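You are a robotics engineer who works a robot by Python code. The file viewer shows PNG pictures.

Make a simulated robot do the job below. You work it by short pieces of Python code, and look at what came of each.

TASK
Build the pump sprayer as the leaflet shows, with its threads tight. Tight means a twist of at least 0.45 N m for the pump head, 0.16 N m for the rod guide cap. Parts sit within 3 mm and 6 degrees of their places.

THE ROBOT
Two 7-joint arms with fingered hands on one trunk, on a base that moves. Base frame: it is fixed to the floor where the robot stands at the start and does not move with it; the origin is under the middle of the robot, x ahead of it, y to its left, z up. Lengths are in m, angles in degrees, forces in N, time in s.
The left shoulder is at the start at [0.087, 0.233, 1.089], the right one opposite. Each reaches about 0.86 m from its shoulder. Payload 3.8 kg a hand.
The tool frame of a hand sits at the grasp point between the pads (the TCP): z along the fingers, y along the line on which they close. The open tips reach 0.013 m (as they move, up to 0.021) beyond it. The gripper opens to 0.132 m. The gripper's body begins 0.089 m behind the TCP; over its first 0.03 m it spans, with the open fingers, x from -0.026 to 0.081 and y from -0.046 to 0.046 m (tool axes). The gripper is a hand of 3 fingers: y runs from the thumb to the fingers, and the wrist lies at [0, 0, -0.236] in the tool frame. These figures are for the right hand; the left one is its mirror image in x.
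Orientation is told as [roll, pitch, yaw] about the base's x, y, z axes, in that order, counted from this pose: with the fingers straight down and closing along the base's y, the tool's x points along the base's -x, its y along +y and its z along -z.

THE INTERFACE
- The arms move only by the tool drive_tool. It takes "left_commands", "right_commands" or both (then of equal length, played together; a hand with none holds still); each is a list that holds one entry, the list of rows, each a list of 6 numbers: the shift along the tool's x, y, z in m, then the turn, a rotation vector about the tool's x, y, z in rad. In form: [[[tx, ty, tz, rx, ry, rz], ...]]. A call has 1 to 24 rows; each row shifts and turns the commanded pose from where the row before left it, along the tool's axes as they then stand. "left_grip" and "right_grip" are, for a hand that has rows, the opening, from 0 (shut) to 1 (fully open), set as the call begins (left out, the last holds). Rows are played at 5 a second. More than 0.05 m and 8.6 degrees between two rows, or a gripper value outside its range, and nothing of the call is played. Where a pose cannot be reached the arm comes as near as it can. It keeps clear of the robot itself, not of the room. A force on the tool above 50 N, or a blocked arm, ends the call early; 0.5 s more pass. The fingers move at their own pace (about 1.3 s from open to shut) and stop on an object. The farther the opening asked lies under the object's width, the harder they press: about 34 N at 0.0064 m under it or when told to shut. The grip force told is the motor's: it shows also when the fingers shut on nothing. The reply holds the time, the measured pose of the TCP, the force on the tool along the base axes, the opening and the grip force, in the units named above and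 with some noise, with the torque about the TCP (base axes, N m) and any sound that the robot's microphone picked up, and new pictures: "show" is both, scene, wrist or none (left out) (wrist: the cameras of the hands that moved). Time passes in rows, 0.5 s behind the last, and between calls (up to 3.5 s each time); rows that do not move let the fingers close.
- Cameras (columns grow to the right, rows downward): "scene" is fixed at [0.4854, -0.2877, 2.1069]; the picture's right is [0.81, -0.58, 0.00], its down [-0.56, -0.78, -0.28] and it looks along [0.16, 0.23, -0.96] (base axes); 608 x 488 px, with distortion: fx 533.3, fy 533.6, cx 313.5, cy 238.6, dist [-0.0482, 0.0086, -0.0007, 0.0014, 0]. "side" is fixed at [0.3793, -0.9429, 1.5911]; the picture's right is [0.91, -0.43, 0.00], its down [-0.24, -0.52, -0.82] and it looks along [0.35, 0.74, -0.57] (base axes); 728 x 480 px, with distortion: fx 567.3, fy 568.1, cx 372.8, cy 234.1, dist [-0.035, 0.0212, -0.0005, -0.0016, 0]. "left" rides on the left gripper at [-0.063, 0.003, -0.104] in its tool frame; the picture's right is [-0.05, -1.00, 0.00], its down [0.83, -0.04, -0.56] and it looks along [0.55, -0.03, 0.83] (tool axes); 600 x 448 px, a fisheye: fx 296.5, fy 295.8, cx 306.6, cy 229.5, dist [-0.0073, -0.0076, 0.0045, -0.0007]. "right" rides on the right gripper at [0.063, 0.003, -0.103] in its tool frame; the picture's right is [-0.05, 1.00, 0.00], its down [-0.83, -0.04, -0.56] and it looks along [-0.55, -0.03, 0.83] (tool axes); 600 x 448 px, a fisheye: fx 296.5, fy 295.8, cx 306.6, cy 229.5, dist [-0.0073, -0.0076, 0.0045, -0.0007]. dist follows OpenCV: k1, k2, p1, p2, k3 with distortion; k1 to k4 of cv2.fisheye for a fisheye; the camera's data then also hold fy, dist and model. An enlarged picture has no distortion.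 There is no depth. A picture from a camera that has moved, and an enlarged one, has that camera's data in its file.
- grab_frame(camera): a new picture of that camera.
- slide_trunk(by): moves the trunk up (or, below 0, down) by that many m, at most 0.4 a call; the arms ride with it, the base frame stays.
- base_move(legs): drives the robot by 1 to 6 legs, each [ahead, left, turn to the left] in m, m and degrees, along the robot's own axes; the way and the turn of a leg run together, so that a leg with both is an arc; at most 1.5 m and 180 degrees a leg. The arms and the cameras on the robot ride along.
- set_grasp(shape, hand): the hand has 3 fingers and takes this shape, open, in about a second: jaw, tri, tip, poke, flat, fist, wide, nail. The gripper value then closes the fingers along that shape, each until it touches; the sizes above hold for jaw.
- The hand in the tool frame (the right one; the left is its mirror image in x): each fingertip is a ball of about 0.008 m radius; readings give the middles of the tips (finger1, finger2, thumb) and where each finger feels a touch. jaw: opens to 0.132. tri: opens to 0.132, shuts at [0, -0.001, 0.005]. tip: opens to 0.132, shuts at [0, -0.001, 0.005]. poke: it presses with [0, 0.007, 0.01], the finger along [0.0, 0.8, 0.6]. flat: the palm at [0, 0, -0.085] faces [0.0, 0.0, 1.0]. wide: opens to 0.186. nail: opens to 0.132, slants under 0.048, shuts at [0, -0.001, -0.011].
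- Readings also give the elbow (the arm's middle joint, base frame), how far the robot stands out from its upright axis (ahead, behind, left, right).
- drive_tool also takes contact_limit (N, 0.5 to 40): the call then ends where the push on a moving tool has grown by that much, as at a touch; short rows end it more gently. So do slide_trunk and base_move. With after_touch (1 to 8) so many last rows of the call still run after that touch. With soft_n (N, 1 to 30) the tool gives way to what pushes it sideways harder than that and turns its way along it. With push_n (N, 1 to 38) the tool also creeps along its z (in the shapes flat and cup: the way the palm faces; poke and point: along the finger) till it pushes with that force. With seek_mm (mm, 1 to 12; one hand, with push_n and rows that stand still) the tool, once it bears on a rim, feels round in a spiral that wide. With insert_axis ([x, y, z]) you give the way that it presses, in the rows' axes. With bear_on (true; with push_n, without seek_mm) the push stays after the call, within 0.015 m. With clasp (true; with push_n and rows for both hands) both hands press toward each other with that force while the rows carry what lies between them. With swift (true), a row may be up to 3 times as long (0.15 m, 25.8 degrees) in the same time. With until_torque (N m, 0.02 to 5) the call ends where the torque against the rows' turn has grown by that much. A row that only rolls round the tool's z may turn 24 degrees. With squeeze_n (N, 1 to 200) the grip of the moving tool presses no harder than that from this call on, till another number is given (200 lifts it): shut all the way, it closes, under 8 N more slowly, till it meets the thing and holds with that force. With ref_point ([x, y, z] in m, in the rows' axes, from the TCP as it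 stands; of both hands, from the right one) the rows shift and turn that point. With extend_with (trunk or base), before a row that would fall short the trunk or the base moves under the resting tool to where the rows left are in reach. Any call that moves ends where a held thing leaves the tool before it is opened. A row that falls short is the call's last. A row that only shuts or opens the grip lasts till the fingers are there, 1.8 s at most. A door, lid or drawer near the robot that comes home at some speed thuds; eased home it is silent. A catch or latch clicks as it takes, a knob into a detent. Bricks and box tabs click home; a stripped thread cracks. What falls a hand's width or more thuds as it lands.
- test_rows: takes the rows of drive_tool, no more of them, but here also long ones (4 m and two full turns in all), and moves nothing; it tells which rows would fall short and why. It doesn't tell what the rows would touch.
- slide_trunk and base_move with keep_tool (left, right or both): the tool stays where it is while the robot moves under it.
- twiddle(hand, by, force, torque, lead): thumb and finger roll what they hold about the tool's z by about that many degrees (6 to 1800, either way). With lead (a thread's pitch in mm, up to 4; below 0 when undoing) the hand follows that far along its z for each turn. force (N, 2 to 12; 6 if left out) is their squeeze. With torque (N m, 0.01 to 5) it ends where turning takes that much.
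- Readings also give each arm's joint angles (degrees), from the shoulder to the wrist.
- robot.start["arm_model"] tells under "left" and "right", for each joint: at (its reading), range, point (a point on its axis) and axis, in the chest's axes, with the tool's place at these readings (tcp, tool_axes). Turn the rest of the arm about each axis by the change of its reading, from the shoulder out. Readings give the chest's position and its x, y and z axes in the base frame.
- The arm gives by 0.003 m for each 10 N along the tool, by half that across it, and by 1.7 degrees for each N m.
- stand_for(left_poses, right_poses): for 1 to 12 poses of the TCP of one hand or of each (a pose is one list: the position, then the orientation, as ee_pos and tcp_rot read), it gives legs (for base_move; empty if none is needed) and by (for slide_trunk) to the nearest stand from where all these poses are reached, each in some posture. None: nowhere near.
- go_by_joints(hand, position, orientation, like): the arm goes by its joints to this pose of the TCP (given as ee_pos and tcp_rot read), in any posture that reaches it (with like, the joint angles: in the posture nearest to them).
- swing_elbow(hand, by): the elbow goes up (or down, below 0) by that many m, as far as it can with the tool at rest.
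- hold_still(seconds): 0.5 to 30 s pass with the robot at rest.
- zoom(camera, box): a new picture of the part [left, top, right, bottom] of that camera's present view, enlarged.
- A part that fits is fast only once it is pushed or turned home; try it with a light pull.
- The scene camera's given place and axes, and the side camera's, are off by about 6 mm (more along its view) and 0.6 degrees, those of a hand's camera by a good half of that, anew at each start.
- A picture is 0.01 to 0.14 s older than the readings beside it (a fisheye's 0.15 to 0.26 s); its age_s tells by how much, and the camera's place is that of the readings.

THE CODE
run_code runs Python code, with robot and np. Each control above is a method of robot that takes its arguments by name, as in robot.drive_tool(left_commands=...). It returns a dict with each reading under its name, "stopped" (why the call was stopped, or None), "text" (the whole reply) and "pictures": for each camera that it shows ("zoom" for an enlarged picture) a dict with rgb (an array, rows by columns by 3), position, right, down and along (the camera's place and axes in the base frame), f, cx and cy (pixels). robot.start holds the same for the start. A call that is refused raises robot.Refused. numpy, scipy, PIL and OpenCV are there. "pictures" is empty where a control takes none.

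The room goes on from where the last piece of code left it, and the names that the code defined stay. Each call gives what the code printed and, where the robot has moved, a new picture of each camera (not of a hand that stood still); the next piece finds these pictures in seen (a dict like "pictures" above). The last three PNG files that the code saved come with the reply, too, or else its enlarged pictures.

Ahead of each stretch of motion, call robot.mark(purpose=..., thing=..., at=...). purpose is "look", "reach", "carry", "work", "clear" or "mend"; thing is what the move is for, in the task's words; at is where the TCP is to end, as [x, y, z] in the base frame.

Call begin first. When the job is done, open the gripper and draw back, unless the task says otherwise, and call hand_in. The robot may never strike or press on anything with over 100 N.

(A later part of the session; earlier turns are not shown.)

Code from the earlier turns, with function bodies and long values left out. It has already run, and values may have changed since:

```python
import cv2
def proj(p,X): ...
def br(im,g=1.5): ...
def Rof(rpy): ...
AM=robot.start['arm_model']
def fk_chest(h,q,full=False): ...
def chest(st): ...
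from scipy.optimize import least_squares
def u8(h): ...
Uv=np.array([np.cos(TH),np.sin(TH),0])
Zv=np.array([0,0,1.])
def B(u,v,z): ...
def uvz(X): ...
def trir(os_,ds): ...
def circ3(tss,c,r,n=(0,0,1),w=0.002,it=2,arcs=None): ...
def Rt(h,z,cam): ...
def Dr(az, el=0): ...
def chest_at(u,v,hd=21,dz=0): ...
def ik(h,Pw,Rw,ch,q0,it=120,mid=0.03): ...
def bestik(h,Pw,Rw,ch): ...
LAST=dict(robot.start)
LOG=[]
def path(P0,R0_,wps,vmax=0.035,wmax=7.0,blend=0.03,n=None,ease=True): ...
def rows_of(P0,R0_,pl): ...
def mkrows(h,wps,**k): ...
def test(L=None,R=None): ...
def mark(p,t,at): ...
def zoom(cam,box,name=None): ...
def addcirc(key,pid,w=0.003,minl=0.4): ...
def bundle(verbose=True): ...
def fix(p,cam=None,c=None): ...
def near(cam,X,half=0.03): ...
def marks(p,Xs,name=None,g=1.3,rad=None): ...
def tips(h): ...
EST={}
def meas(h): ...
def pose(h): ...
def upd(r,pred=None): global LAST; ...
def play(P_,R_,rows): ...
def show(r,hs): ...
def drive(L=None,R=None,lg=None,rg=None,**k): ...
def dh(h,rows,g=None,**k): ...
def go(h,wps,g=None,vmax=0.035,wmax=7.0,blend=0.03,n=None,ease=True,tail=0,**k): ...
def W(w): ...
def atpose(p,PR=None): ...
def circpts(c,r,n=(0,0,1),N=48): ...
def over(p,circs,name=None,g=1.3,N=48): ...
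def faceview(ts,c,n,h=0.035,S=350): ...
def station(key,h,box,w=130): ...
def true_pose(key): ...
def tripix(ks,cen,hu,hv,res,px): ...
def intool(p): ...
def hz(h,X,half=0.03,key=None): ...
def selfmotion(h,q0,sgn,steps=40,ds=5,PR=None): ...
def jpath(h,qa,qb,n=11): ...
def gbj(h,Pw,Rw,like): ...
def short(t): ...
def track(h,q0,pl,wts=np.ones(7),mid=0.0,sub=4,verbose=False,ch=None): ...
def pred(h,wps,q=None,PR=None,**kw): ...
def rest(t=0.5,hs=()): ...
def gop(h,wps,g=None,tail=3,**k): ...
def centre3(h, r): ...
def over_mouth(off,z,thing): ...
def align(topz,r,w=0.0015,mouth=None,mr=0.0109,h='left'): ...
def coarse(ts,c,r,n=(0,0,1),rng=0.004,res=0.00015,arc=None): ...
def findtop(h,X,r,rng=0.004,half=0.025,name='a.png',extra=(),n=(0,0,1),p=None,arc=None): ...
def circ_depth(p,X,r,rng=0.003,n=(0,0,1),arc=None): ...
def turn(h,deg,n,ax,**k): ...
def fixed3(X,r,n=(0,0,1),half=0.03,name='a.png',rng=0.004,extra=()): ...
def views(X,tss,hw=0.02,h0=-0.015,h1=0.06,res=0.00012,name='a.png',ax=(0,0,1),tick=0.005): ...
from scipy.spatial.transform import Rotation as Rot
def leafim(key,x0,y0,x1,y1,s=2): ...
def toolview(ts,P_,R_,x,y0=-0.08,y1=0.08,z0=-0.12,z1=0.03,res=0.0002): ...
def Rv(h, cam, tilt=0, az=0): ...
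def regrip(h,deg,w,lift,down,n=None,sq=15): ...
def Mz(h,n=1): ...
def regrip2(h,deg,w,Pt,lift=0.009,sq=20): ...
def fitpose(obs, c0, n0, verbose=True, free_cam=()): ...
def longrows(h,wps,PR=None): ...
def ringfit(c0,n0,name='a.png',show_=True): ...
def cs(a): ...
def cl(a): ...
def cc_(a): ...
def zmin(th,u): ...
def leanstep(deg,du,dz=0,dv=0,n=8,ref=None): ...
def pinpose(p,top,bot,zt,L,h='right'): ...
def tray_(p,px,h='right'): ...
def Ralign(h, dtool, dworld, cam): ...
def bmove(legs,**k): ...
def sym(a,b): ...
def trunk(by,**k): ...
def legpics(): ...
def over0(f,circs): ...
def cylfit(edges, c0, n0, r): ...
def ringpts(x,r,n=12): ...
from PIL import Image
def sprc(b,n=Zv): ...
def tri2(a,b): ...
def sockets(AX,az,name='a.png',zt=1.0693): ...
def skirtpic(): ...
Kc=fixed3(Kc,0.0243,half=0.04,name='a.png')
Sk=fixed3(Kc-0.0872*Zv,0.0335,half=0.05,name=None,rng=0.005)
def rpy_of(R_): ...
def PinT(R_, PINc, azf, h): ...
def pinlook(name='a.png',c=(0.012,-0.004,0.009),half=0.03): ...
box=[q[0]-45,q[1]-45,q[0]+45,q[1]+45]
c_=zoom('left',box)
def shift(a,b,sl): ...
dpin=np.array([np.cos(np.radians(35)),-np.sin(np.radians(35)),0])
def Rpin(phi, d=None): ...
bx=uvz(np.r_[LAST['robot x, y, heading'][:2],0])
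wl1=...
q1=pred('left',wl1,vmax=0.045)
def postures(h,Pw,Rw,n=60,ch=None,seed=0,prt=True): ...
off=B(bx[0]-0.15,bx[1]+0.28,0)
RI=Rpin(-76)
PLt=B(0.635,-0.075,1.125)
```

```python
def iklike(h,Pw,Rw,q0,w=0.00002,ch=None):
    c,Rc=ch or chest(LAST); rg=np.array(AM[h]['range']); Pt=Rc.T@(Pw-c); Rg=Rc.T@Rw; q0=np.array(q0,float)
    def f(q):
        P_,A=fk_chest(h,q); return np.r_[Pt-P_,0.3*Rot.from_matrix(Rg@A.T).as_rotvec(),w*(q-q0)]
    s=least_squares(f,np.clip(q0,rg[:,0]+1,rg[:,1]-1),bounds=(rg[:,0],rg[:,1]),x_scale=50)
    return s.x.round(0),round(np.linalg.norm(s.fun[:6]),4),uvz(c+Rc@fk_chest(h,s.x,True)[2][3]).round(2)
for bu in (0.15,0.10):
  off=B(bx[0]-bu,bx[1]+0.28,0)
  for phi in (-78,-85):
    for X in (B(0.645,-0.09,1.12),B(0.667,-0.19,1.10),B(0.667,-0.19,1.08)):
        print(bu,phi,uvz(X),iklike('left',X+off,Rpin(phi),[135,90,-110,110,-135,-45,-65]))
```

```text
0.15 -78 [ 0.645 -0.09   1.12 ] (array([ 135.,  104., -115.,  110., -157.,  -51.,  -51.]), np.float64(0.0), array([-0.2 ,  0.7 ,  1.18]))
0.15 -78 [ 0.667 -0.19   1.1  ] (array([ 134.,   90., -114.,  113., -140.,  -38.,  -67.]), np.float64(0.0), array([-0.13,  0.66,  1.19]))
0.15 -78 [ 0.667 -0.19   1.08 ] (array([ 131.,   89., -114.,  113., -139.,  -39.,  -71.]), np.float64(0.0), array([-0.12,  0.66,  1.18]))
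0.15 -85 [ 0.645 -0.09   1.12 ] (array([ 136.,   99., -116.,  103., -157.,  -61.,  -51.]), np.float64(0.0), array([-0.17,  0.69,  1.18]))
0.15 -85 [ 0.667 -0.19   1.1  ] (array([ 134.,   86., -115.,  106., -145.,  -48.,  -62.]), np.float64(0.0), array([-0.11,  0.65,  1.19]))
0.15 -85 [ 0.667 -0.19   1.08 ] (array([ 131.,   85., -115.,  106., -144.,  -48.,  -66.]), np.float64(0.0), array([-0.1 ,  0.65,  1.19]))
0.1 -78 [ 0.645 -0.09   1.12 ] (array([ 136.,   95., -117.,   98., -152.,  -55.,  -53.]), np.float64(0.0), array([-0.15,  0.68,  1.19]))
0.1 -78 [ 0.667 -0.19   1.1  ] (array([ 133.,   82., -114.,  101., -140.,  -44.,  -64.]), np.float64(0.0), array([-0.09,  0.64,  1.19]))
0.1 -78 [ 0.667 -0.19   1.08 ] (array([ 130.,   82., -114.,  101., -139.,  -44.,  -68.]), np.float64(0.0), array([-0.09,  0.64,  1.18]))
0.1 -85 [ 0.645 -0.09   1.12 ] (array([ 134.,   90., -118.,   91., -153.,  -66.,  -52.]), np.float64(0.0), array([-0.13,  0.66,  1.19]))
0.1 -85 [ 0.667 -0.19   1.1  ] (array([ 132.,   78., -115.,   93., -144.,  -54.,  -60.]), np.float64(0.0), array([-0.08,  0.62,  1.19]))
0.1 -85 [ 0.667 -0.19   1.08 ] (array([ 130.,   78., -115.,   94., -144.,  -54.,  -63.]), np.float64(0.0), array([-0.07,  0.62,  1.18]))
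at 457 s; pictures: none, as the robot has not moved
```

```python
off=B(bx[0]-0.15,bx[1]+0.28,0)
PLt=B(0.635,-0.085,1.125); RLt=Rpin(-70)
ql=iklike('left',PLt+off,RLt,[128,100,-108,118,-140,-38,-65]); print(ql)
PRt=B(0.612,-0.632,0.99); RRt=Rv('right',225)
qr=iklike('right',PRt+off,RRt,[110,90,-70,110,105,-100,-90]); print(qr)
mark('carry','steel pin',PLt+off)
r=robot.go_by_joints(hand='left',position=[float(a) for a in PLt+off],orientation=rpy_of(RLt),like=[float(a) for a in ql[0]]); EST.clear(); upd(r); show(r,['left'])
d_=zoom('left',box); Image.fromarray(np.hstack([br(c_['rgb'],1.6),br(d_['rgb'],1.3)])).save('a.png')
```

```text
(array([ 129.,  111., -105.,  119., -157.,  -40.,  -50.]), np.float64(0.0), array([-0.23,  0.71,  1.17]))
(array([ 112.,   96.,  -67.,  107.,  108., -100.,  -95.]), np.float64(0.0), array([-0.15, -0.35,  1.17]))
left t 461.7 uvz [0.1139 0.3578 1.1252] rot [90.2, -55.0, -139.1] F [ 0.6 -0.2  0.2] M [0.   0.01 0.  ] w 0.0001 g 5.0 q [116.4, 111.0, -92.3, 119.0, -155.7, -39.5, -50.3]
  | left_touch: [-, [0.0079, 0.0009, -0.006], [0.0039, -0.0041, -0.0091]]
  | stops so far: 1
at 462 s; pictures: scene, left, side, a.png
```

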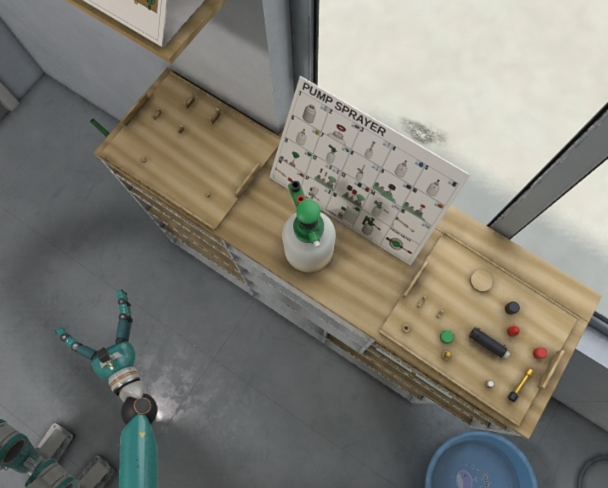

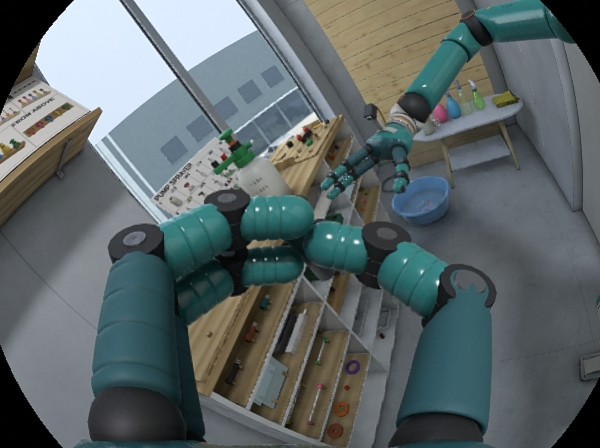

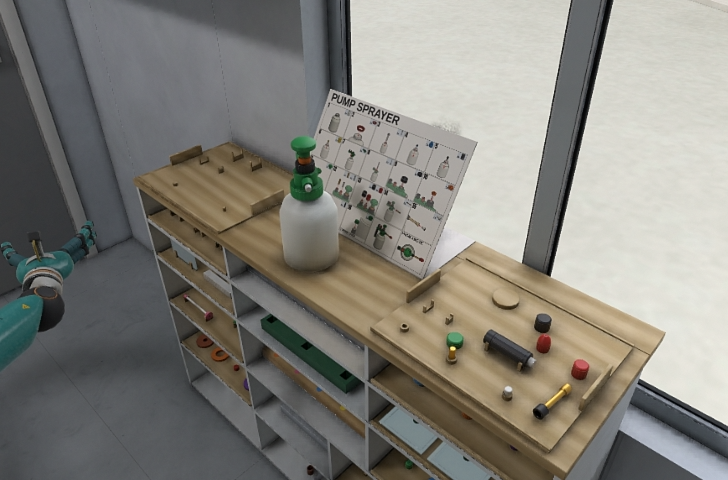

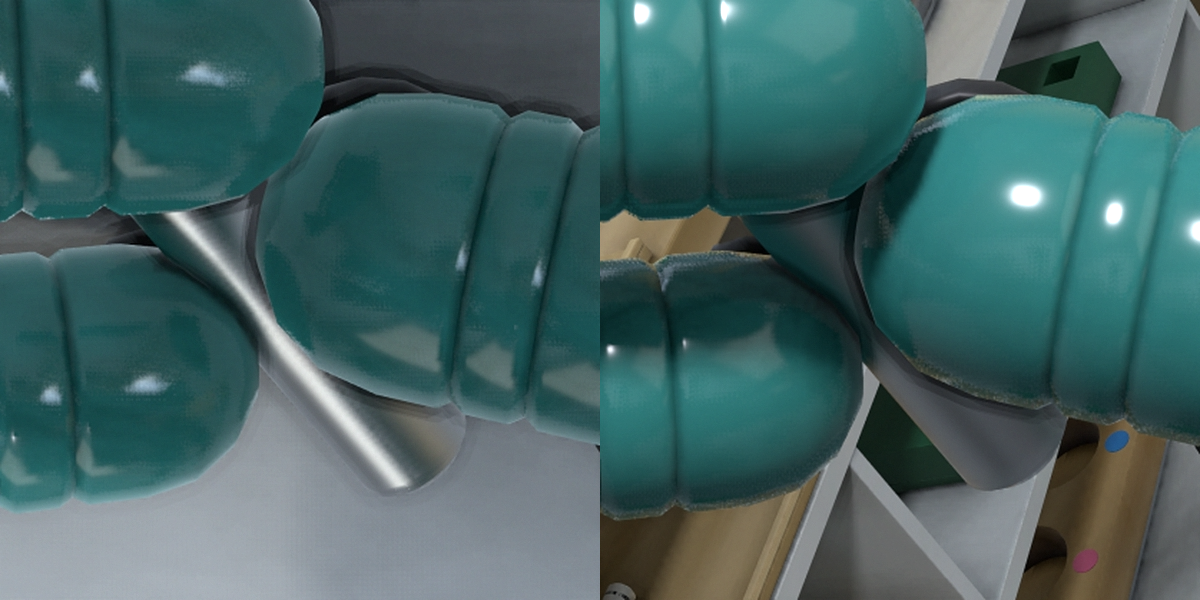

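```python
mark('reach','brass pin',PRt+off)
r=robot.go_by_joints(hand='right',position=[float(a) for a in PRt+off],orientation=rpy_of(RRt),like=[float(a) for a in qr[0]]); EST.clear(); upd(r); show(r,['right'])
mark('carry','steel pin',PLt)
def legs_to(pts):
    x,y,hd=LAST['robot x, y, heading']; cur=np.array([x,y,0]); a=np.radians(hd); out=[]
    for u,v in pts:
        d=B(u,v,0)-cur; out.append([float(d[0]*np.cos(a)+d[1]*np.sin(a)),float(-d[0]*np.sin(a)+d[1]*np.cos(a)),0]); cur=B(u,v,0)
    return out
bmove(legs_to([(-0.02,-0.22),(0.15,-0.28)]))
```

```text
right t 467.1 uvz [ 0.09   -0.1898  0.9905] rot [0.0, 0.0, 66.2] F [-0.2  0.1 -0.3] M [-0.03 -0.02 -0.03] w 0.132 g 0.0 q [108.5, 96.0, -61.6, 106.7, 107.6, -101.3, -95.3]
  | left_touch: [-, [0.0073, 0.0012, -0.0059], [0.0038, -0.0034, -0.0092]]
  | stops so far: 1
left t 472.5 uvz [ 0.6359 -0.086   1.124 ] rot [90.2, -55.0, -138.9] F [ 0.8  0.1 -0.7] M [ 0.02 -0.01 -0.04] w 0.0001 g 5.1 q [116.8, 111.3, -92.0, 119.1, -156.0, -39.4, -49.6]
right t 472.5 uvz [ 0.6135 -0.6335  0.9887] rot [0.0, 0.0, 66.1] F [ 0.6 -0.1 -0.2] M [-0.05  0.02 -0.05] w 0.132 g 0.1 q [108.5, 95.9, -61.6, 106.7, 107.5, -101.2, -95.1]
  | left_touch: [-, [0.0065, 0.0011, -0.006], [0.0043, -0.0042, -0.0091]]
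  | stops so far: 1
base uv [ 0.154 -0.273] 21.4 stands out [0.531, 0.28, 0.617, 0.591]
at 472 s; pictures: scene, right, left, side
```

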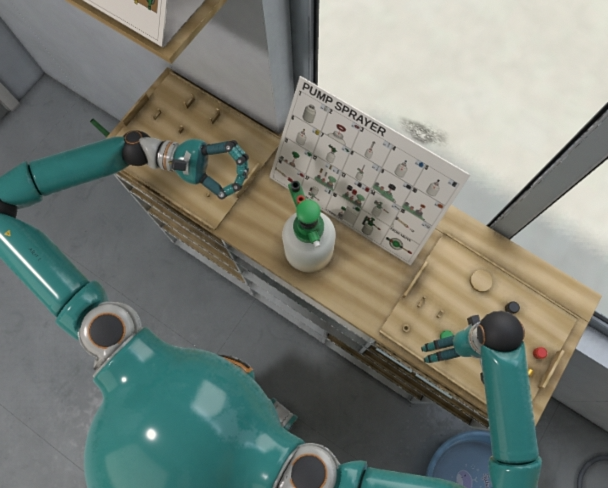

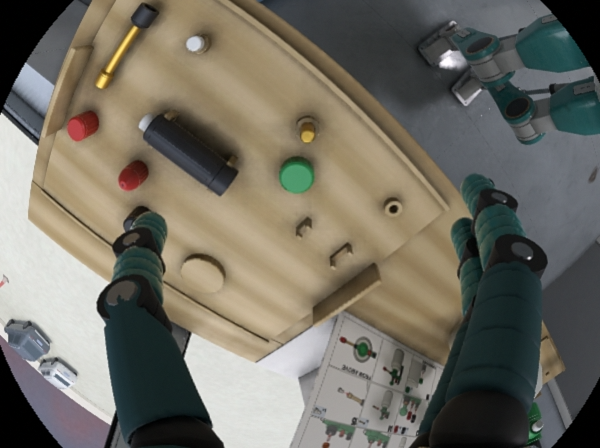

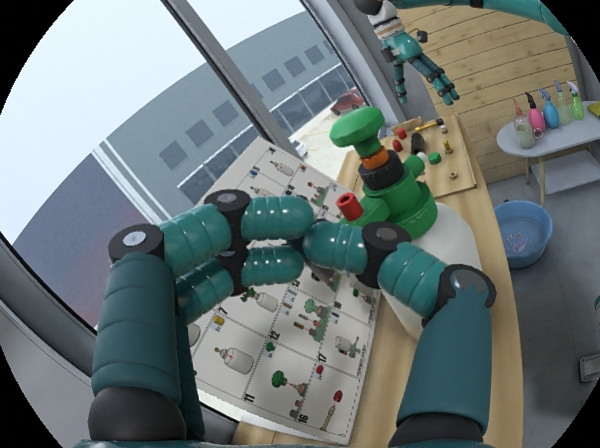

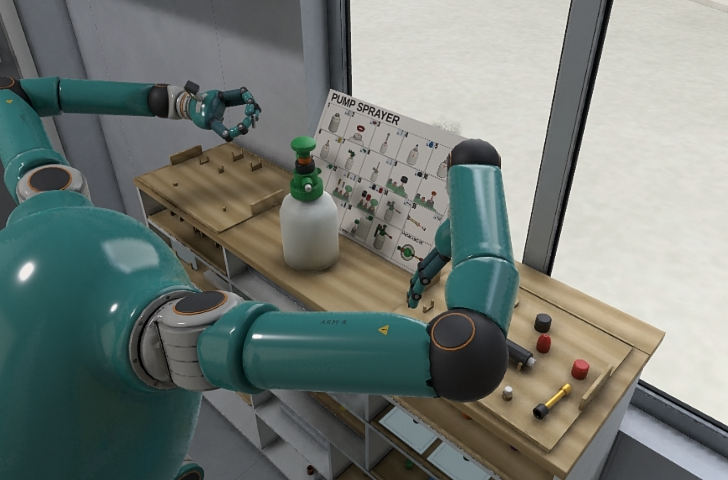

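```python
P_,R_=pose('left')
pc0=np.array([0.006,-0.0015,-0.006]); top_t=pc0-0.0085*dpin; bot_t=pc0+0.0215*dpin
Xm=P_+R_@pc0
ps=near('side',Xm-0.005*Zv,0.025); pc=near('scene',Xm-0.005*Zv,0.025); ph=hz('left',Xm-0.008*Zv,0.025)
cc=[(P_+R_@top_t,0.004,R_@dpin),(P_+R_@bot_t,0.004,R_@dpin)]
Image.fromarray(np.hstack([over(ps,cc,N=16)[:479],over(pc,cc,N=16)[:479]])).save('a.png'); over(ph,cc,'b.png',N=16)
AX=(Kc+Sk)/2; AX[2]=1.0673
sr,sb=sockets(AX,56,name='c.png')
```

```text
[ 0.669  -0.1904  1.0693] r 8.3 inl 0.81 radius 0.0468 az 54.7
[ 0.6887 -0.1628  1.0693] r 9.7 inl 0.67 radius 0.0808 az 54.6
at 472 s; pictures: a.png, b.png, c.png
```

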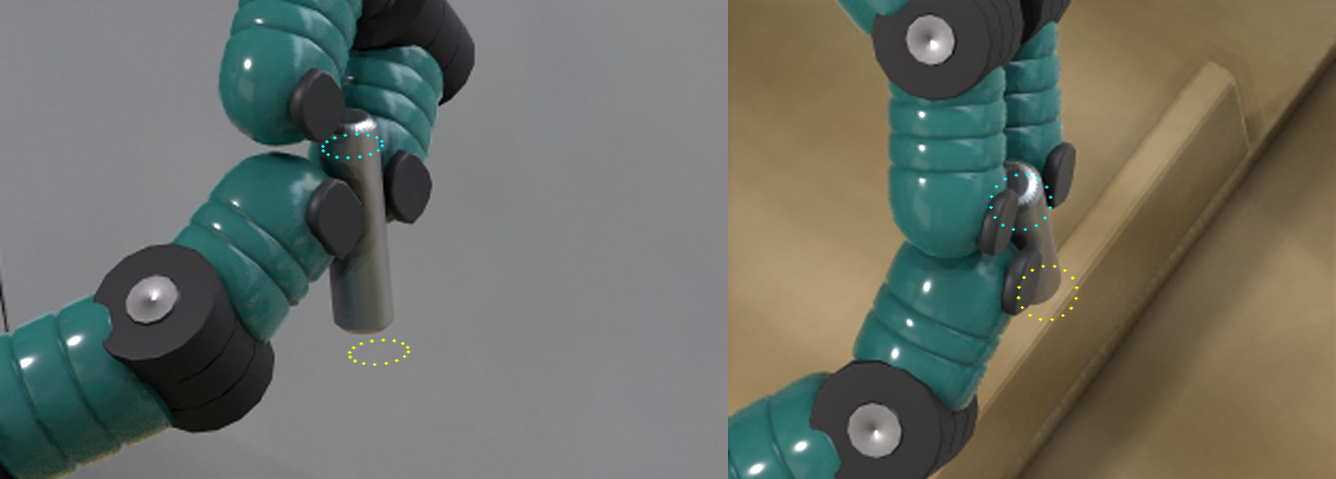

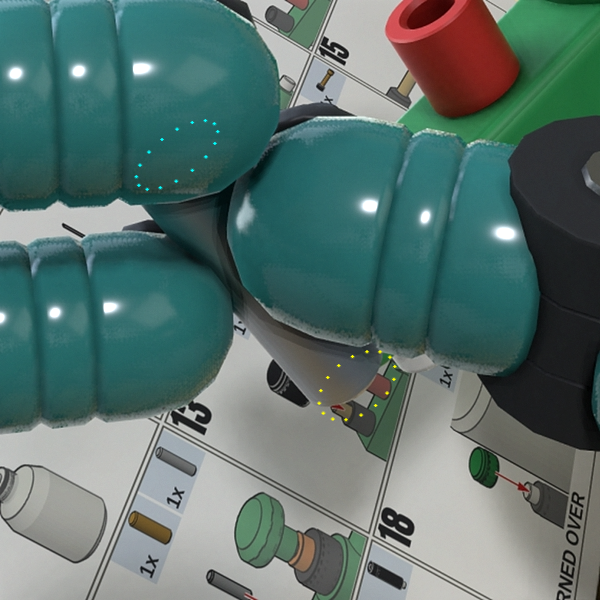

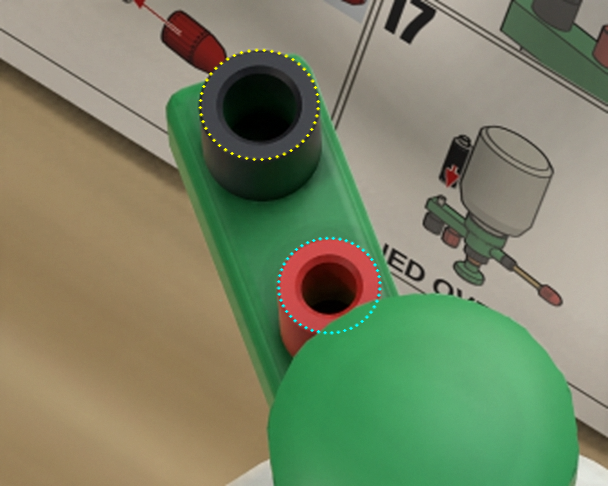

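```python
fs,fc=fix(ps),fix(pc)
T,e1=tri2((356,120),(1021-728,181)); Bo,e2=tri2((364,323),(1039-728,281))
print(uvz(T).round(4),e1,uvz(Bo).round(4),e2,np.linalg.norm(T-Bo)); n=(Bo-T)/np.linalg.norm(Bo-T); print('dir',uvz(n).round(3),'tool',(R_.T@n).round(3),'bottom tool',(R_.T@(Bo-P_)).round(4))
def pinov(f,T,n,L=0.03,r=0.004,g=1.5,crop=None,s=2):
    im=cv2.resize(br(f['rgb'],g),None,fx=s,fy=s,interpolation=cv2.INTER_CUBIC); m=np.cross(n,T-f['position']); m/=np.linalg.norm(m)
    pts=[T+t*n+sg*r*m for t in np.linspace(0.001,L-0.001,12) for sg in(-1,1)]+list(circpts(T,r-0.001,n,N=16))+list(circpts(T+L*n,r-0.001,n,N=16))
    for q in proj(f,np.array(pts)): cv2.circle(im,(int(round((q[0]+0.5)*s*8-4)),int(round((q[1]+0.5)*s*8-4))),10,(255,255,0),-1,cv2.LINE_AA,3)
    q=(proj(f,T+L/2*n)*s).astype(int); h=crop or 280; x0=max(0,q[0]-200); y0=max(0,q[1]-h)
    return im[y0:y0+2*h,x0:x0+400]
Image.fromarray(np.hstack([pinov(f,T,n) for f in (fs,fc,fix(ph))])).save('a.png')
```

```text
[ 0.6375 -0.079   1.1298] [0.02, 0.02] [ 0.6351 -0.0791  1.1012] [0.41, 0.41] 0.02872142228103732
dir [-0.084 -0.004 -0.996] tool [ 0.77  -0.637 -0.028] bottom tool [ 0.0196 -0.0118 -0.0068]
at 472 s; pictures: a.png
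```

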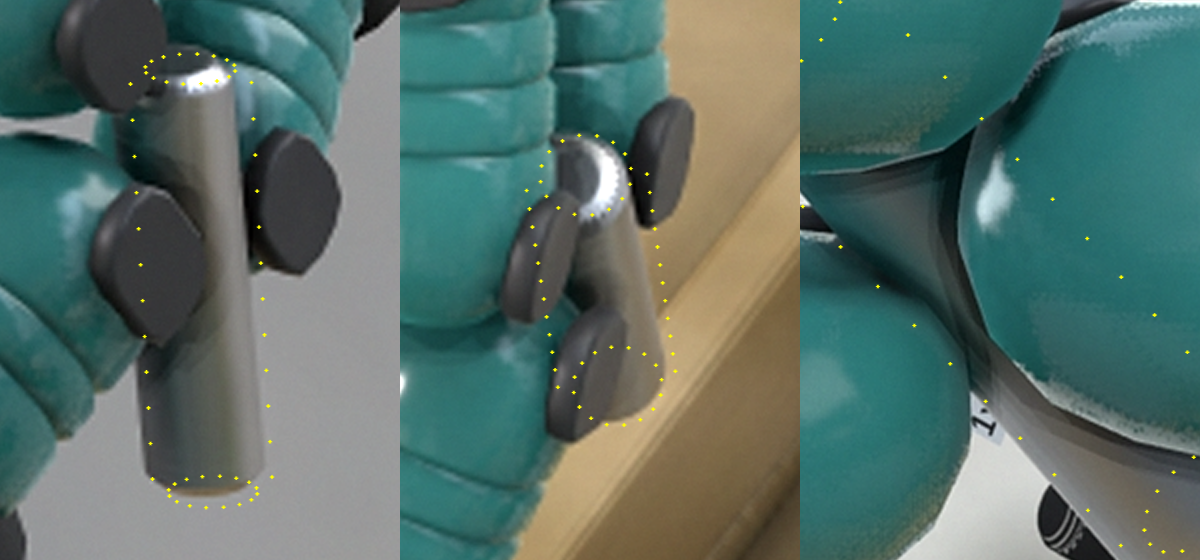

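```python
T,e1=tri2((349,119),(1017-728,181)); Bo,e2=tri2((361,320),(1035-728,279))
n=(Bo-T)/np.linalg.norm(Bo-T); print(e1,e2,np.linalg.norm(T-Bo),'dir',uvz(n).round(3),'tool',(R_.T@n).round(3),'bottom tool',(R_.T@(Bo-P_)).round(4))
T=Bo-0.0295*n
fh=fix(ph)
Image.fromarray(np.hstack([pinov(f,T,n,L=0.0295) for f in (fs,fc)]+[cv2.resize(over0(fh,[(Bo-t*n,0.004,n) for t in (0.001,0.008,0.016,0.024)]),(560,560))])).save('a.png')
dpin=R_.T@n; bot_t=R_.T@(Bo-P_)
RI=Rpin(-84); Pi=sr-RI@bot_t
print(uvz(Pi),uvz(RI[:,2]))
wl=[(Pi+0.03*Zv-0.04*Dr(-84),RI),(Pi+0.008*Zv,RI,0.012)]
pred('left',wl+[(Pi-0.01*Zv,RI)]); print(robot.test_rows(left_commands=[longrows('left',wl+[(Pi-0.01*Zv,RI)])])['text'][:300])
```

```text
[0.22, 0.22] [0.38, 0.38] 0.028561579797901845 dir [-0.071 -0.003 -0.997] tool [ 0.778 -0.627 -0.024] bottom tool [ 0.0194 -0.0116 -0.0073]
[ 0.6665 -0.1975  1.0919] [ 0.1045 -0.9942  0.0236]
    [ 115.  107.  -90.  117. -156.  -41.  -51.] 0.0 [0.31 0.26 1.16]
    [ 115.  100.  -89.  112. -156.  -44.  -52.] 0.0 [0.35 0.25 1.16]
    [ 115.   94.  -88.  108. -157.  -46.  -53.] 0.0 [0.38 0.24 1.16]
    [ 114.   91.  -88.  107. -157.  -46.  -54.] 0.0 [0.39 0.23 1.15]
    [ 114.   90.  -88.  108. -156.  -44.  -55.] 0.0 [0.4  0.23 1.15]
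    [ 113.   89.  -88.  108. -156.  -43.  -56.] 0.0 [0.41 0.22 1.15]
    [ 112.   88.  -88.  108. -155.  -42.  -58.] 0.0 [0.41 0.22 1.15]
    [ 111.   87.  -88.  108. -154.  -42.  -61.] 0.0 [0.42 0.22 1.14]
    [ 111.   87.  -88.  108. -154.  -42.  -61.] 0.0 [0.42 0.22 1.14]
every row is in reach
left fingertips at the last pose, as now bent (base frame): [[0.683, 0.063, 1.094], [0.698, 0.07, 1.077], [0.681, 0.062, 1.077]]
at 472 s; pictures: scene, side, a.png
```

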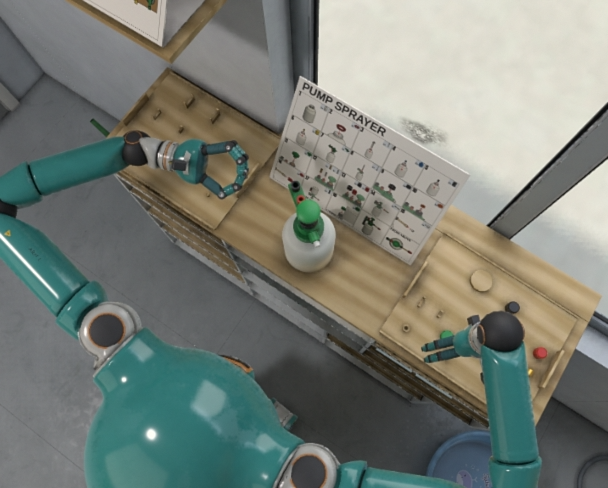

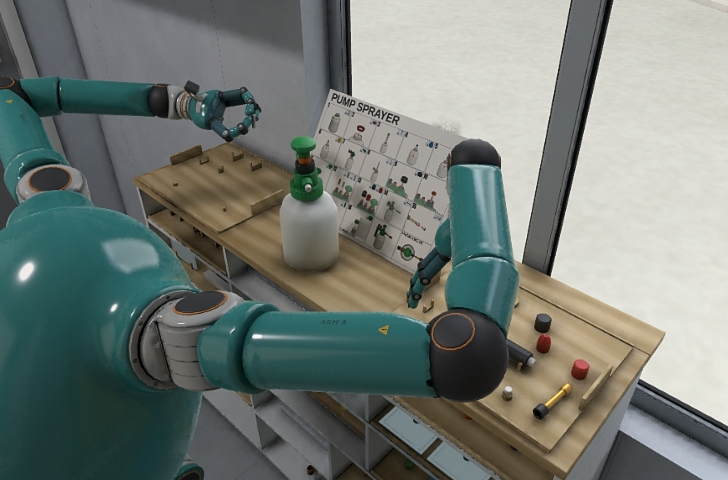

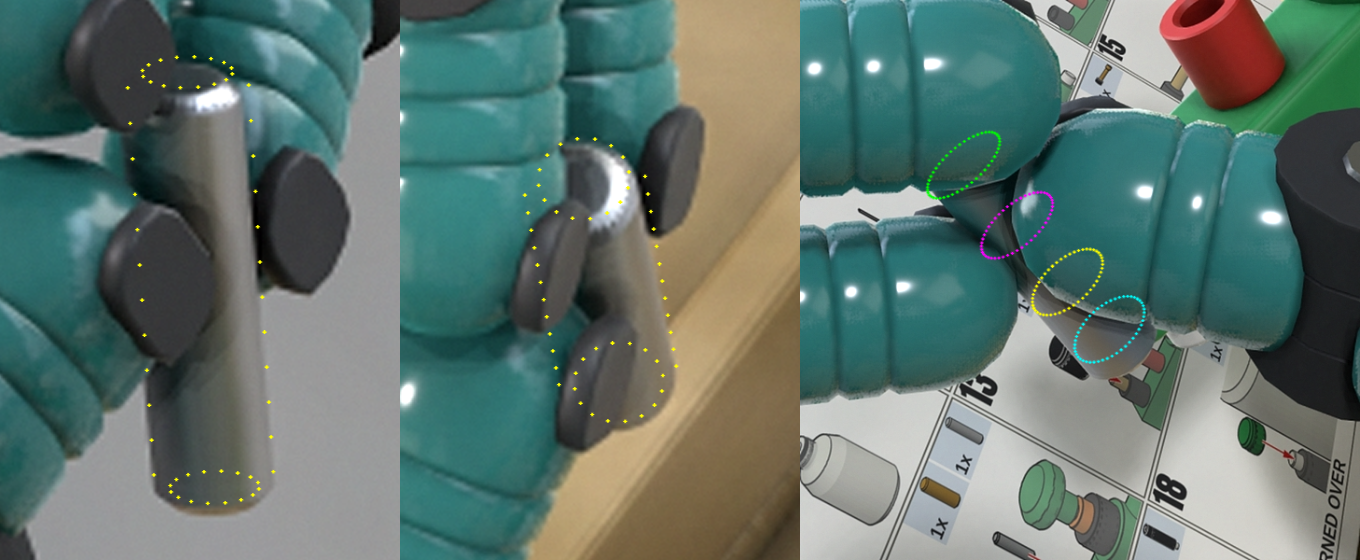

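```python
P_,R_=pose('left')
pw=near('scene',P_-0.06*R_[:,2],0.10)
a=toolview([pw],P_,R_,-0.008,y0=-0.08,y1=0.08,z0=-0.16,z1=0.02,res=0.00025); b=toolview([pw],P_,R_,-0.021,y0=-0.08,y1=0.08,z0=-0.16,z1=0.02,res=0.00025)
Image.fromarray(np.hstack([a,b])).save('a.png'); print(LAST['left_fingertips'])
```

```text
[[-0.012, 0.004, -0.0121], [0.012, 0.0057, -0.0112], [-0.0002, -0.0093, -0.0119]]
at 472 s; pictures: a.png
```

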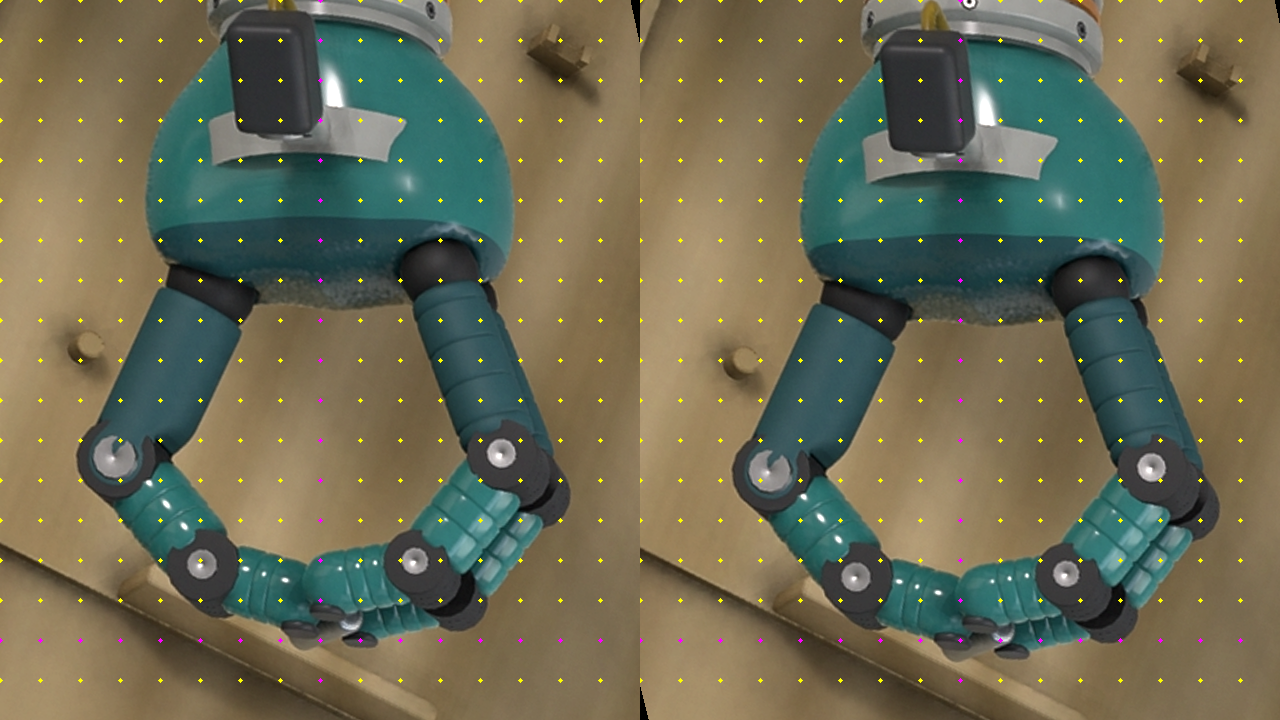

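```python
def handsph(h,w,shape='jaw',tips=None):
    sg=1 if h=='right' else -1; S=[]; nm=[]
    zt=-0.0115 if shape=='nail' else 0.005
    tips=tips or [(sg*0.012,w/2+0.008,zt),(-sg*0.012,w/2+0.008,zt),(0,-w/2-0.009,zt)]
    for k,t in enumerate(tips):
        s=1 if k<2 else -1; a=np.radians(75 if shape=='nail' else 48-43*min(1,w/0.12))
        t=np.array(t,float); dip=t+0.022*np.array([0,s*np.sin(a),-np.cos(a)]); mcp=np.array([t[0],s*0.028,-0.09])
        d=dip-mcp; L=min(np.linalg.norm(d),0.0844); u=d/np.linalg.norm(d); x=(L*L+0.05**2-0.0345**2)/(2*L); y=np.sqrt(max(0,0.05**2-x*x))
        pip=mcp+x*u+y*s*np.array([0,u[2],-u[1]]); N=['f1','f2','th'][k]
        S.append((*t,0.008)); nm.append(N+'tip')
        nl=t+0.0085*np.array([0,s*np.cos(a),np.sin(a)])+0.002*np.array([0,-s*np.sin(a),np.cos(a)]); S.append((*nl,0.004)); nm.append(N+'nail')
        for A,Bb,r,n_ in((t,dip,0.0085,'dist'),(dip,pip,0.009,'mid'),(pip,mcp,0.0105,'prox')):
            for f in np.linspace(0.2,1,5): S.append((*(A+f*(Bb-A)),r)); nm.append(N+n_)
        S+= [(*dip,0.0115),(*pip,0.012)]; nm+=[N+'dip',N+'pip']
    for y in(-0.02,0,0.02): S.append((0,y,-0.112,0.028)); nm.append('palm')
    for y in(-0.03,-0.015,0,0.015,0.03):
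        for x in(-0.012,0.012): S.append((x,y,-0.097,0.012)); nm.append('palm')
    for z in(-0.15,-0.175,-0.2): S.append((0,0,z,0.036)); nm.append('wrist')
    S.append((0,0,-0.236,0.047)); nm.append('wristball'); S.append((sg*0.066,0.003,-0.11,0.021)); nm.append('cam'); S.append((sg*0.04,0.003,-0.115,0.012)); nm.append('cam')
    return np.array(S),nm
def sprayer(AX,az,extra=()):
    # cylinders: name, start, end, radius
    o=np.r_[AX[:2],AX[2]]; d=Dr(az); V=lambda z,r=0: o+z*Zv+r*d
    C=[('bottle',V(-0.2283),V(-0.105),0.06),('shoulder',V(-0.105),V(-0.085),0.054),('shoulder',V(-0.085),V(-0.065),0.04),('skirt',V(-0.065),V(-0.0405),0.0335),('body',V(-0.0405),V(-0.012),0.024),('guide',V(-0.012),V(0.006),0.0185),('stem',V(0.006),V(0.037),0.012),('knob',V(0.036),V(0.047),0.0245),('dome',V(0.047),V(0.052),0.017),
       ('red',V(-0.018,0.046),V(0.002,0.046),0.0085),('black',V(-0.018,0.0803),V(0.002,0.0803),0.01),('stub',V(-0.056,0.08),V(-0.037,0.08),0.0055),('spout',V(-0.025,-0.02),V(-0.025,-0.042),0.0095),('spigot',V(-0.025,-0.04),V(-0.025,-0.054),0.006)]
    for z in(-0.022,-0.033):
        for y in(-0.008,0,0.008): C.append(('arm',V(z,0.02)+y*Dr(az+90),V(z,0.093)+y*Dr(az+90),0.0045))
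    for e in extra:
        if e=='spin': C.append((e,V(0,0.046),V(0.016,0.046),0.004))
        if e=='bpin': C.append((e,V(0,0.0803),V(0.016,0.0803),0.0055))
        if e=='bcap': C.append((e,V(-0.004,0.0803),V(0.028,0.0803),0.014))
        if e=='rcap': C.append((e,V(-0.004,0.046),V(0.028,0.046),0.0125))
        if e=='lance': C+=[(e,V(-0.025,-0.042),V(-0.025,-0.062),0.011),(e,V(-0.025,-0.06),V(-0.025,-0.14),0.007)]
        if e=='nozzle': C.append((e,V(-0.025,-0.125),V(-0.025,-0.165),0.0115))
        if e=='handle': C.append((e,V(-0.037,0.08),V(-0.137,0.08),0.014))
    return C
def cyld(X,a,b,r):
    u=b-a; L=np.linalg.norm(u); u=u/L; t=(X-a)@u; rr=np.linalg.norm(X-a-np.outer(t,u),axis=1)-r; tt=np.abs(t-L/2)-L/2
    return np.where((rr<0)&(tt<0),np.maximum(rr,tt),np.hypot(np.maximum(rr,0),np.maximum(tt,0)))
def clear(h,wps,w,C,shape='jaw',tips=None,PR=None,skip=(),top=4,**kw):
    S,nm=handsph(h,w,shape,tips); best={}; P0=PR or pose(h); kw.setdefault('vmax',0.004); kw.setdefault('wmax',2); kw.setdefault('blend',0.0)
    pl=path(*P0,[(x[0],x[1]) for x in wps],ease=False,**kw) if wps else [P0]
    for i,(P,R) in enumerate(pl):
        X=P+S[:,:3]@R.T
        for c in C:
            if c[0] in skip: continue
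            d=cyld(X,c[1],c[2],c[3])-S[:,3]; j=d.argmin()
            if c[0] not in best or d[j]<best[c[0]][0]: best[c[0]]=(d[j],nm[j],i)
        d=X[:,2]-S[:,3]-0.839; on=(X@Uv>0.53-S[:,3])
        if on.any():
            j=np.where(on,d,9).argmin()
            if 'bench' not in best or d[j]<best['bench'][0]: best['bench']=(d[j],nm[j],i)
    o=sorted(best.items(),key=lambda kv:kv[1][0]); print('  clear (%d steps):'%len(pl),', '.join('%s/%s %.1f@%d'%(k,v[1],v[0]*1e3,v[2]) for k,v in o[:top])); return o[0][1][0]
AZ=54.6; SP=sprayer(AX,AZ); bot_t=np.array([0.021,-0.0122,-0.0073]); tipsL=[tuple(t) for t in LAST['left_fingertips']]
for phi in(-84,-92):
    RI=Rpin(phi); Pi=sr-RI@bot_t
    wl=[(Pi+0.028*Zv-0.04*Dr(-84),RI),(Pi+0.007*Zv,RI,0.012)]
    clear('left',wl,0,SP,'nail',tipsL)
    clear('left',[(Pi-0.009*Zv,RI)],0,SP,'nail',tipsL,PR=wl[-1])
    clear('left',[(Pi+0.0*Zv-0.06*Dr(phi)+0.03*Zv,RI)],0.014,SP,'nail',PR=(Pi-0.009*Zv,RI))
```

```text
clear (31 steps): knob/f1nail 10.9@30, red/thdip 12.4@30, guide/thdip 16.7@30, dome/f1nail 18.5@30
Traceback (most recent call last):
  File "code244", line 59, in <module>
    clear('left',[(Pi-0.009*Zv,RI)],0,SP,'nail',tipsL,PR=wl[-1])
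    ~~~~~^^^^^^^^^^^^^^^^^^^^^^^^^^^^^^^^^^^^^^^^^^^^^^^^^^^^^^^
  File "code244", line 42, in clear
    pl=path(*P0,[(x[0],x[1]) for x in wps],ease=False,**kw) if wps else [P0]
       ~~~~^^^^^^^^^^^^^^^^^^^^^^^^^^^^^^^^^^^^^^^^^^^^^^^^
TypeError: path() got multiple values for argument 'vmax'
at 472 s; pictures: none, as the robot has not moved
```

```python
_clear=clear
def clear(h,wps,w,C,shape='jaw',tips=None,PR=None,**k): return _clear(h,wps,w,C,shape,tips,PR=None if PR is None else tuple(PR[:2]),**k)
for phi in(-84,-92):
    RI=Rpin(phi); Pi=sr-RI@bot_t
    wl=[(Pi+0.028*Zv-0.04*Dr(-84),RI),(Pi+0.007*Zv,RI,0.012)]
    clear('left',wl,0,SP,'nail',tipsL)
    clear('left',[(Pi-0.009*Zv,RI)],0,SP,'nail',tipsL,PR=wl[-1])
    clear('left',[(Pi+0.0*Zv-0.06*Dr(phi)+0.03*Zv,RI)],0.014,sprayer(AX,AZ,['spin']),'nail',PR=(Pi-0.009*Zv,RI))
```

```text
clear (31 steps): knob/f1nail 10.9@30, red/thdip 12.4@30, guide/thdip 16.7@30, dome/f1nail 18.5@30
  clear (4 steps): red/thdist 1.0@3, black/f2dist 8.5@3, knob/f1nail 10.9@0, arm/thdip 11.9@3
  clear (18 steps): red/thtip 3.7@0, spin/thtip 5.8@0, black/f2tip 11.0@0, body/thdip 14.0@0
  clear (31 steps): knob/f1nail 11.7@30, red/thdip 12.5@30, dome/f1nail 19.2@30, guide/thdip 20.5@30
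  clear (4 steps): red/thdist 1.1@3, black/f2dist 9.4@3, knob/f1nail 11.7@0, arm/thdip 12.7@3
  clear (18 steps): red/thtip 3.8@0, spin/thtip 5.9@0, black/f2tip 11.9@0, arm/thdip 15.9@0
at 472 s; pictures: none, as the robot has not moved
```

```python
RI=Rpin(-84); Pi=sr-RI@bot_t
wl=[(Pi+0.028*Zv-0.04*Dr(-84),RI),(Pi+0.007*Zv,RI,0.010)]
mark('carry','steel pin into the red socket',Pi-0.009*Zv)
gop('left',wl,vmax=0.02,blend=0.01,tail=3)
def look2(X,name='a.png',half=0.022):
    global ph,pc
    ph=hz('left',X+0.005*Zv,half); pc=near('scene',X+0.005*Zv,half); P_,R_=pose('left'); b=P_+R_@bot_t
    cc=[(X,0.0082,Zv),(b,0.004,R_@dpin),(np.r_[b[:2],X[2]],0.004,Zv)]
    Image.fromarray(np.hstack([over(ph,cc,N=24),cv2.resize(over(pc,cc,N=24),(750,600))])).save(name)
look2(sr)
```

```text
left t 475.1 uvz [ 0.6664 -0.1972  1.101 ] rot [92.3, -51.0, -154.7] F [-0.3  0.1  0.2] M [0.   0.01 0.02] w 0.0001 g 4.9 q [113.2, 87.6, -87.9, 108.4, -154.9, -41.2, -57.5]
  | left_mean force: [0.01, -0.11, 0.04]
  | left_touch: [-, [0.0075, 0.0008, -0.0059], [0.0035, -0.0039, -0.0095]]
  | right_mean force: [-0.08, -0.09, -0.16]
  | stops so far: 1
at 475 s; pictures: scene, left, side, a.png
```

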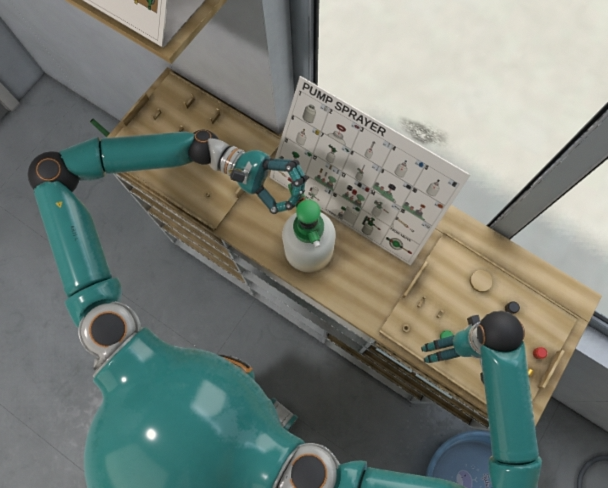

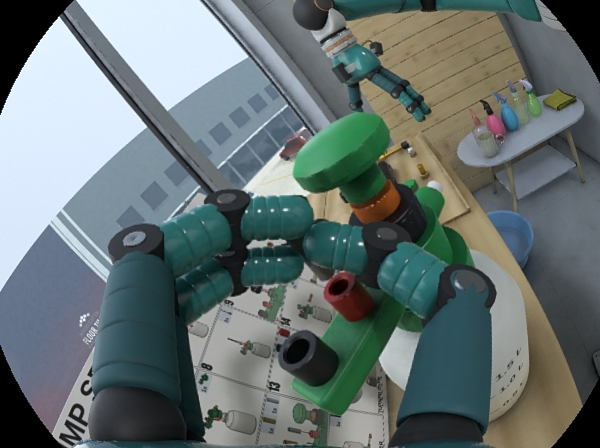

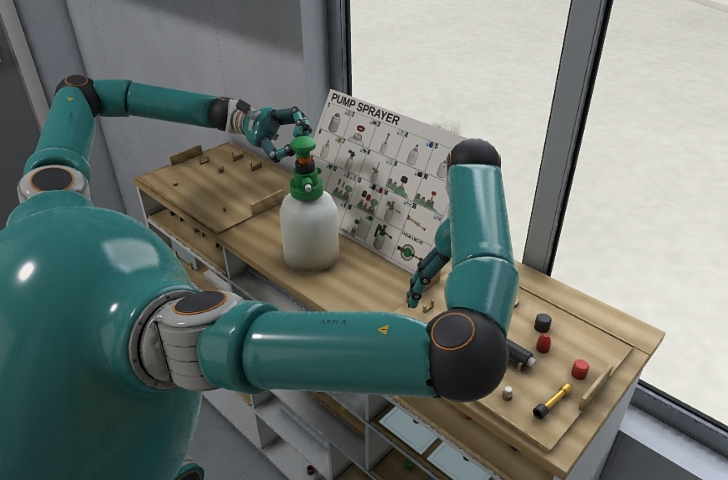

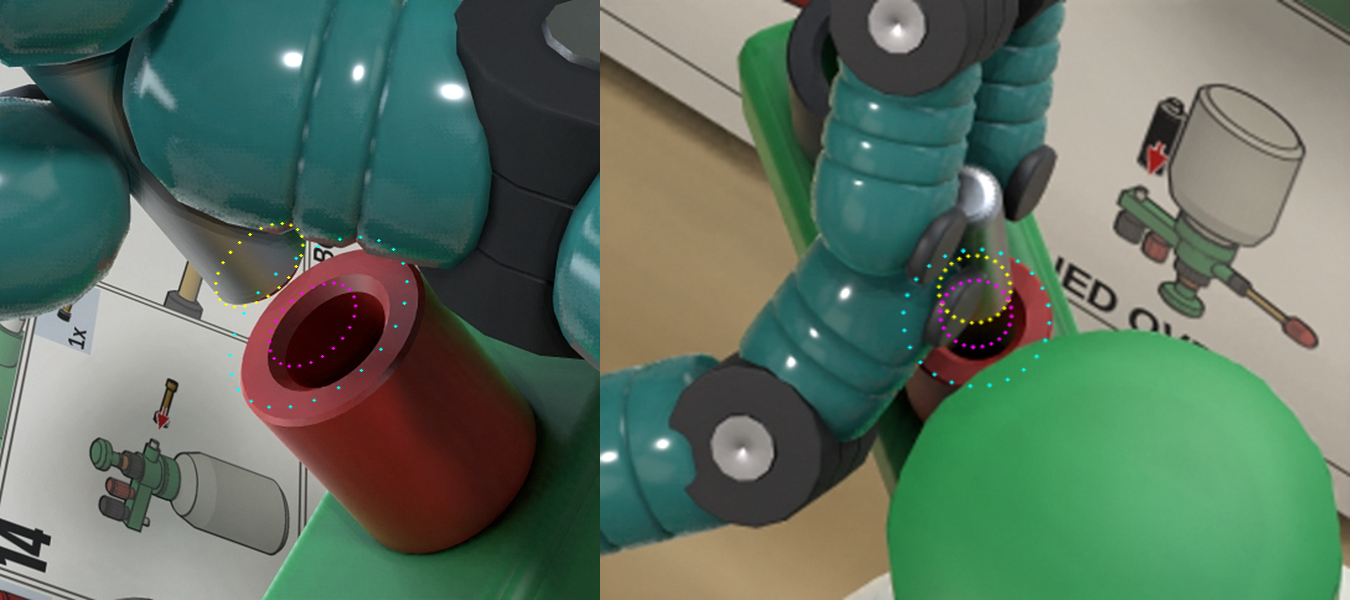

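```python
P_,R_=pose('left')
go('left',[(P_-0.0185*Zv,RI)],vmax=0.002,ease=False,contact_limit=2.0)
rest(0.5,['left'])
look2(sr)
```

```text
left t 477.6 uvz [ 0.6655 -0.1971  1.0823] rot [92.2, -51.0, -154.8] F [ 0.6 -0.   0. ] M [ 0.01  0.01 -0.01] w 0.0001 g 4.4 q [112.5, 87.1, -90.2, 108.8, -152.8, -41.7, -61.9]
  | left_touch: [[-0.0045, 0.0044, -0.0084], [0.0077, 0.0006, -0.0058], [0.0052, -0.0051, -0.009]]
  | stops so far: 1
left t 478.1 uvz [ 0.6654 -0.1971  1.0822] rot [92.3, -51.0, -154.7] F [-0.2  0.3  1. ] M [0.   0.01 0.04] w 0.0001 g 5.6 q [112.6, 87.1, -90.3, 108.8, -152.8, -41.7, -61.8]
  | left_mean force: [-0.02, 0.16, 0.66]
  | left_touch: [[-0.0052, 0.0042, -0.0075], [0.008, 0.0014, -0.0061], [0.0045, -0.0042, -0.009]]
  | right_mean force: [-0.01, -0.15, -0.13]
  | stops so far: 1
at 478 s; pictures: scene, left, side, a.png
```

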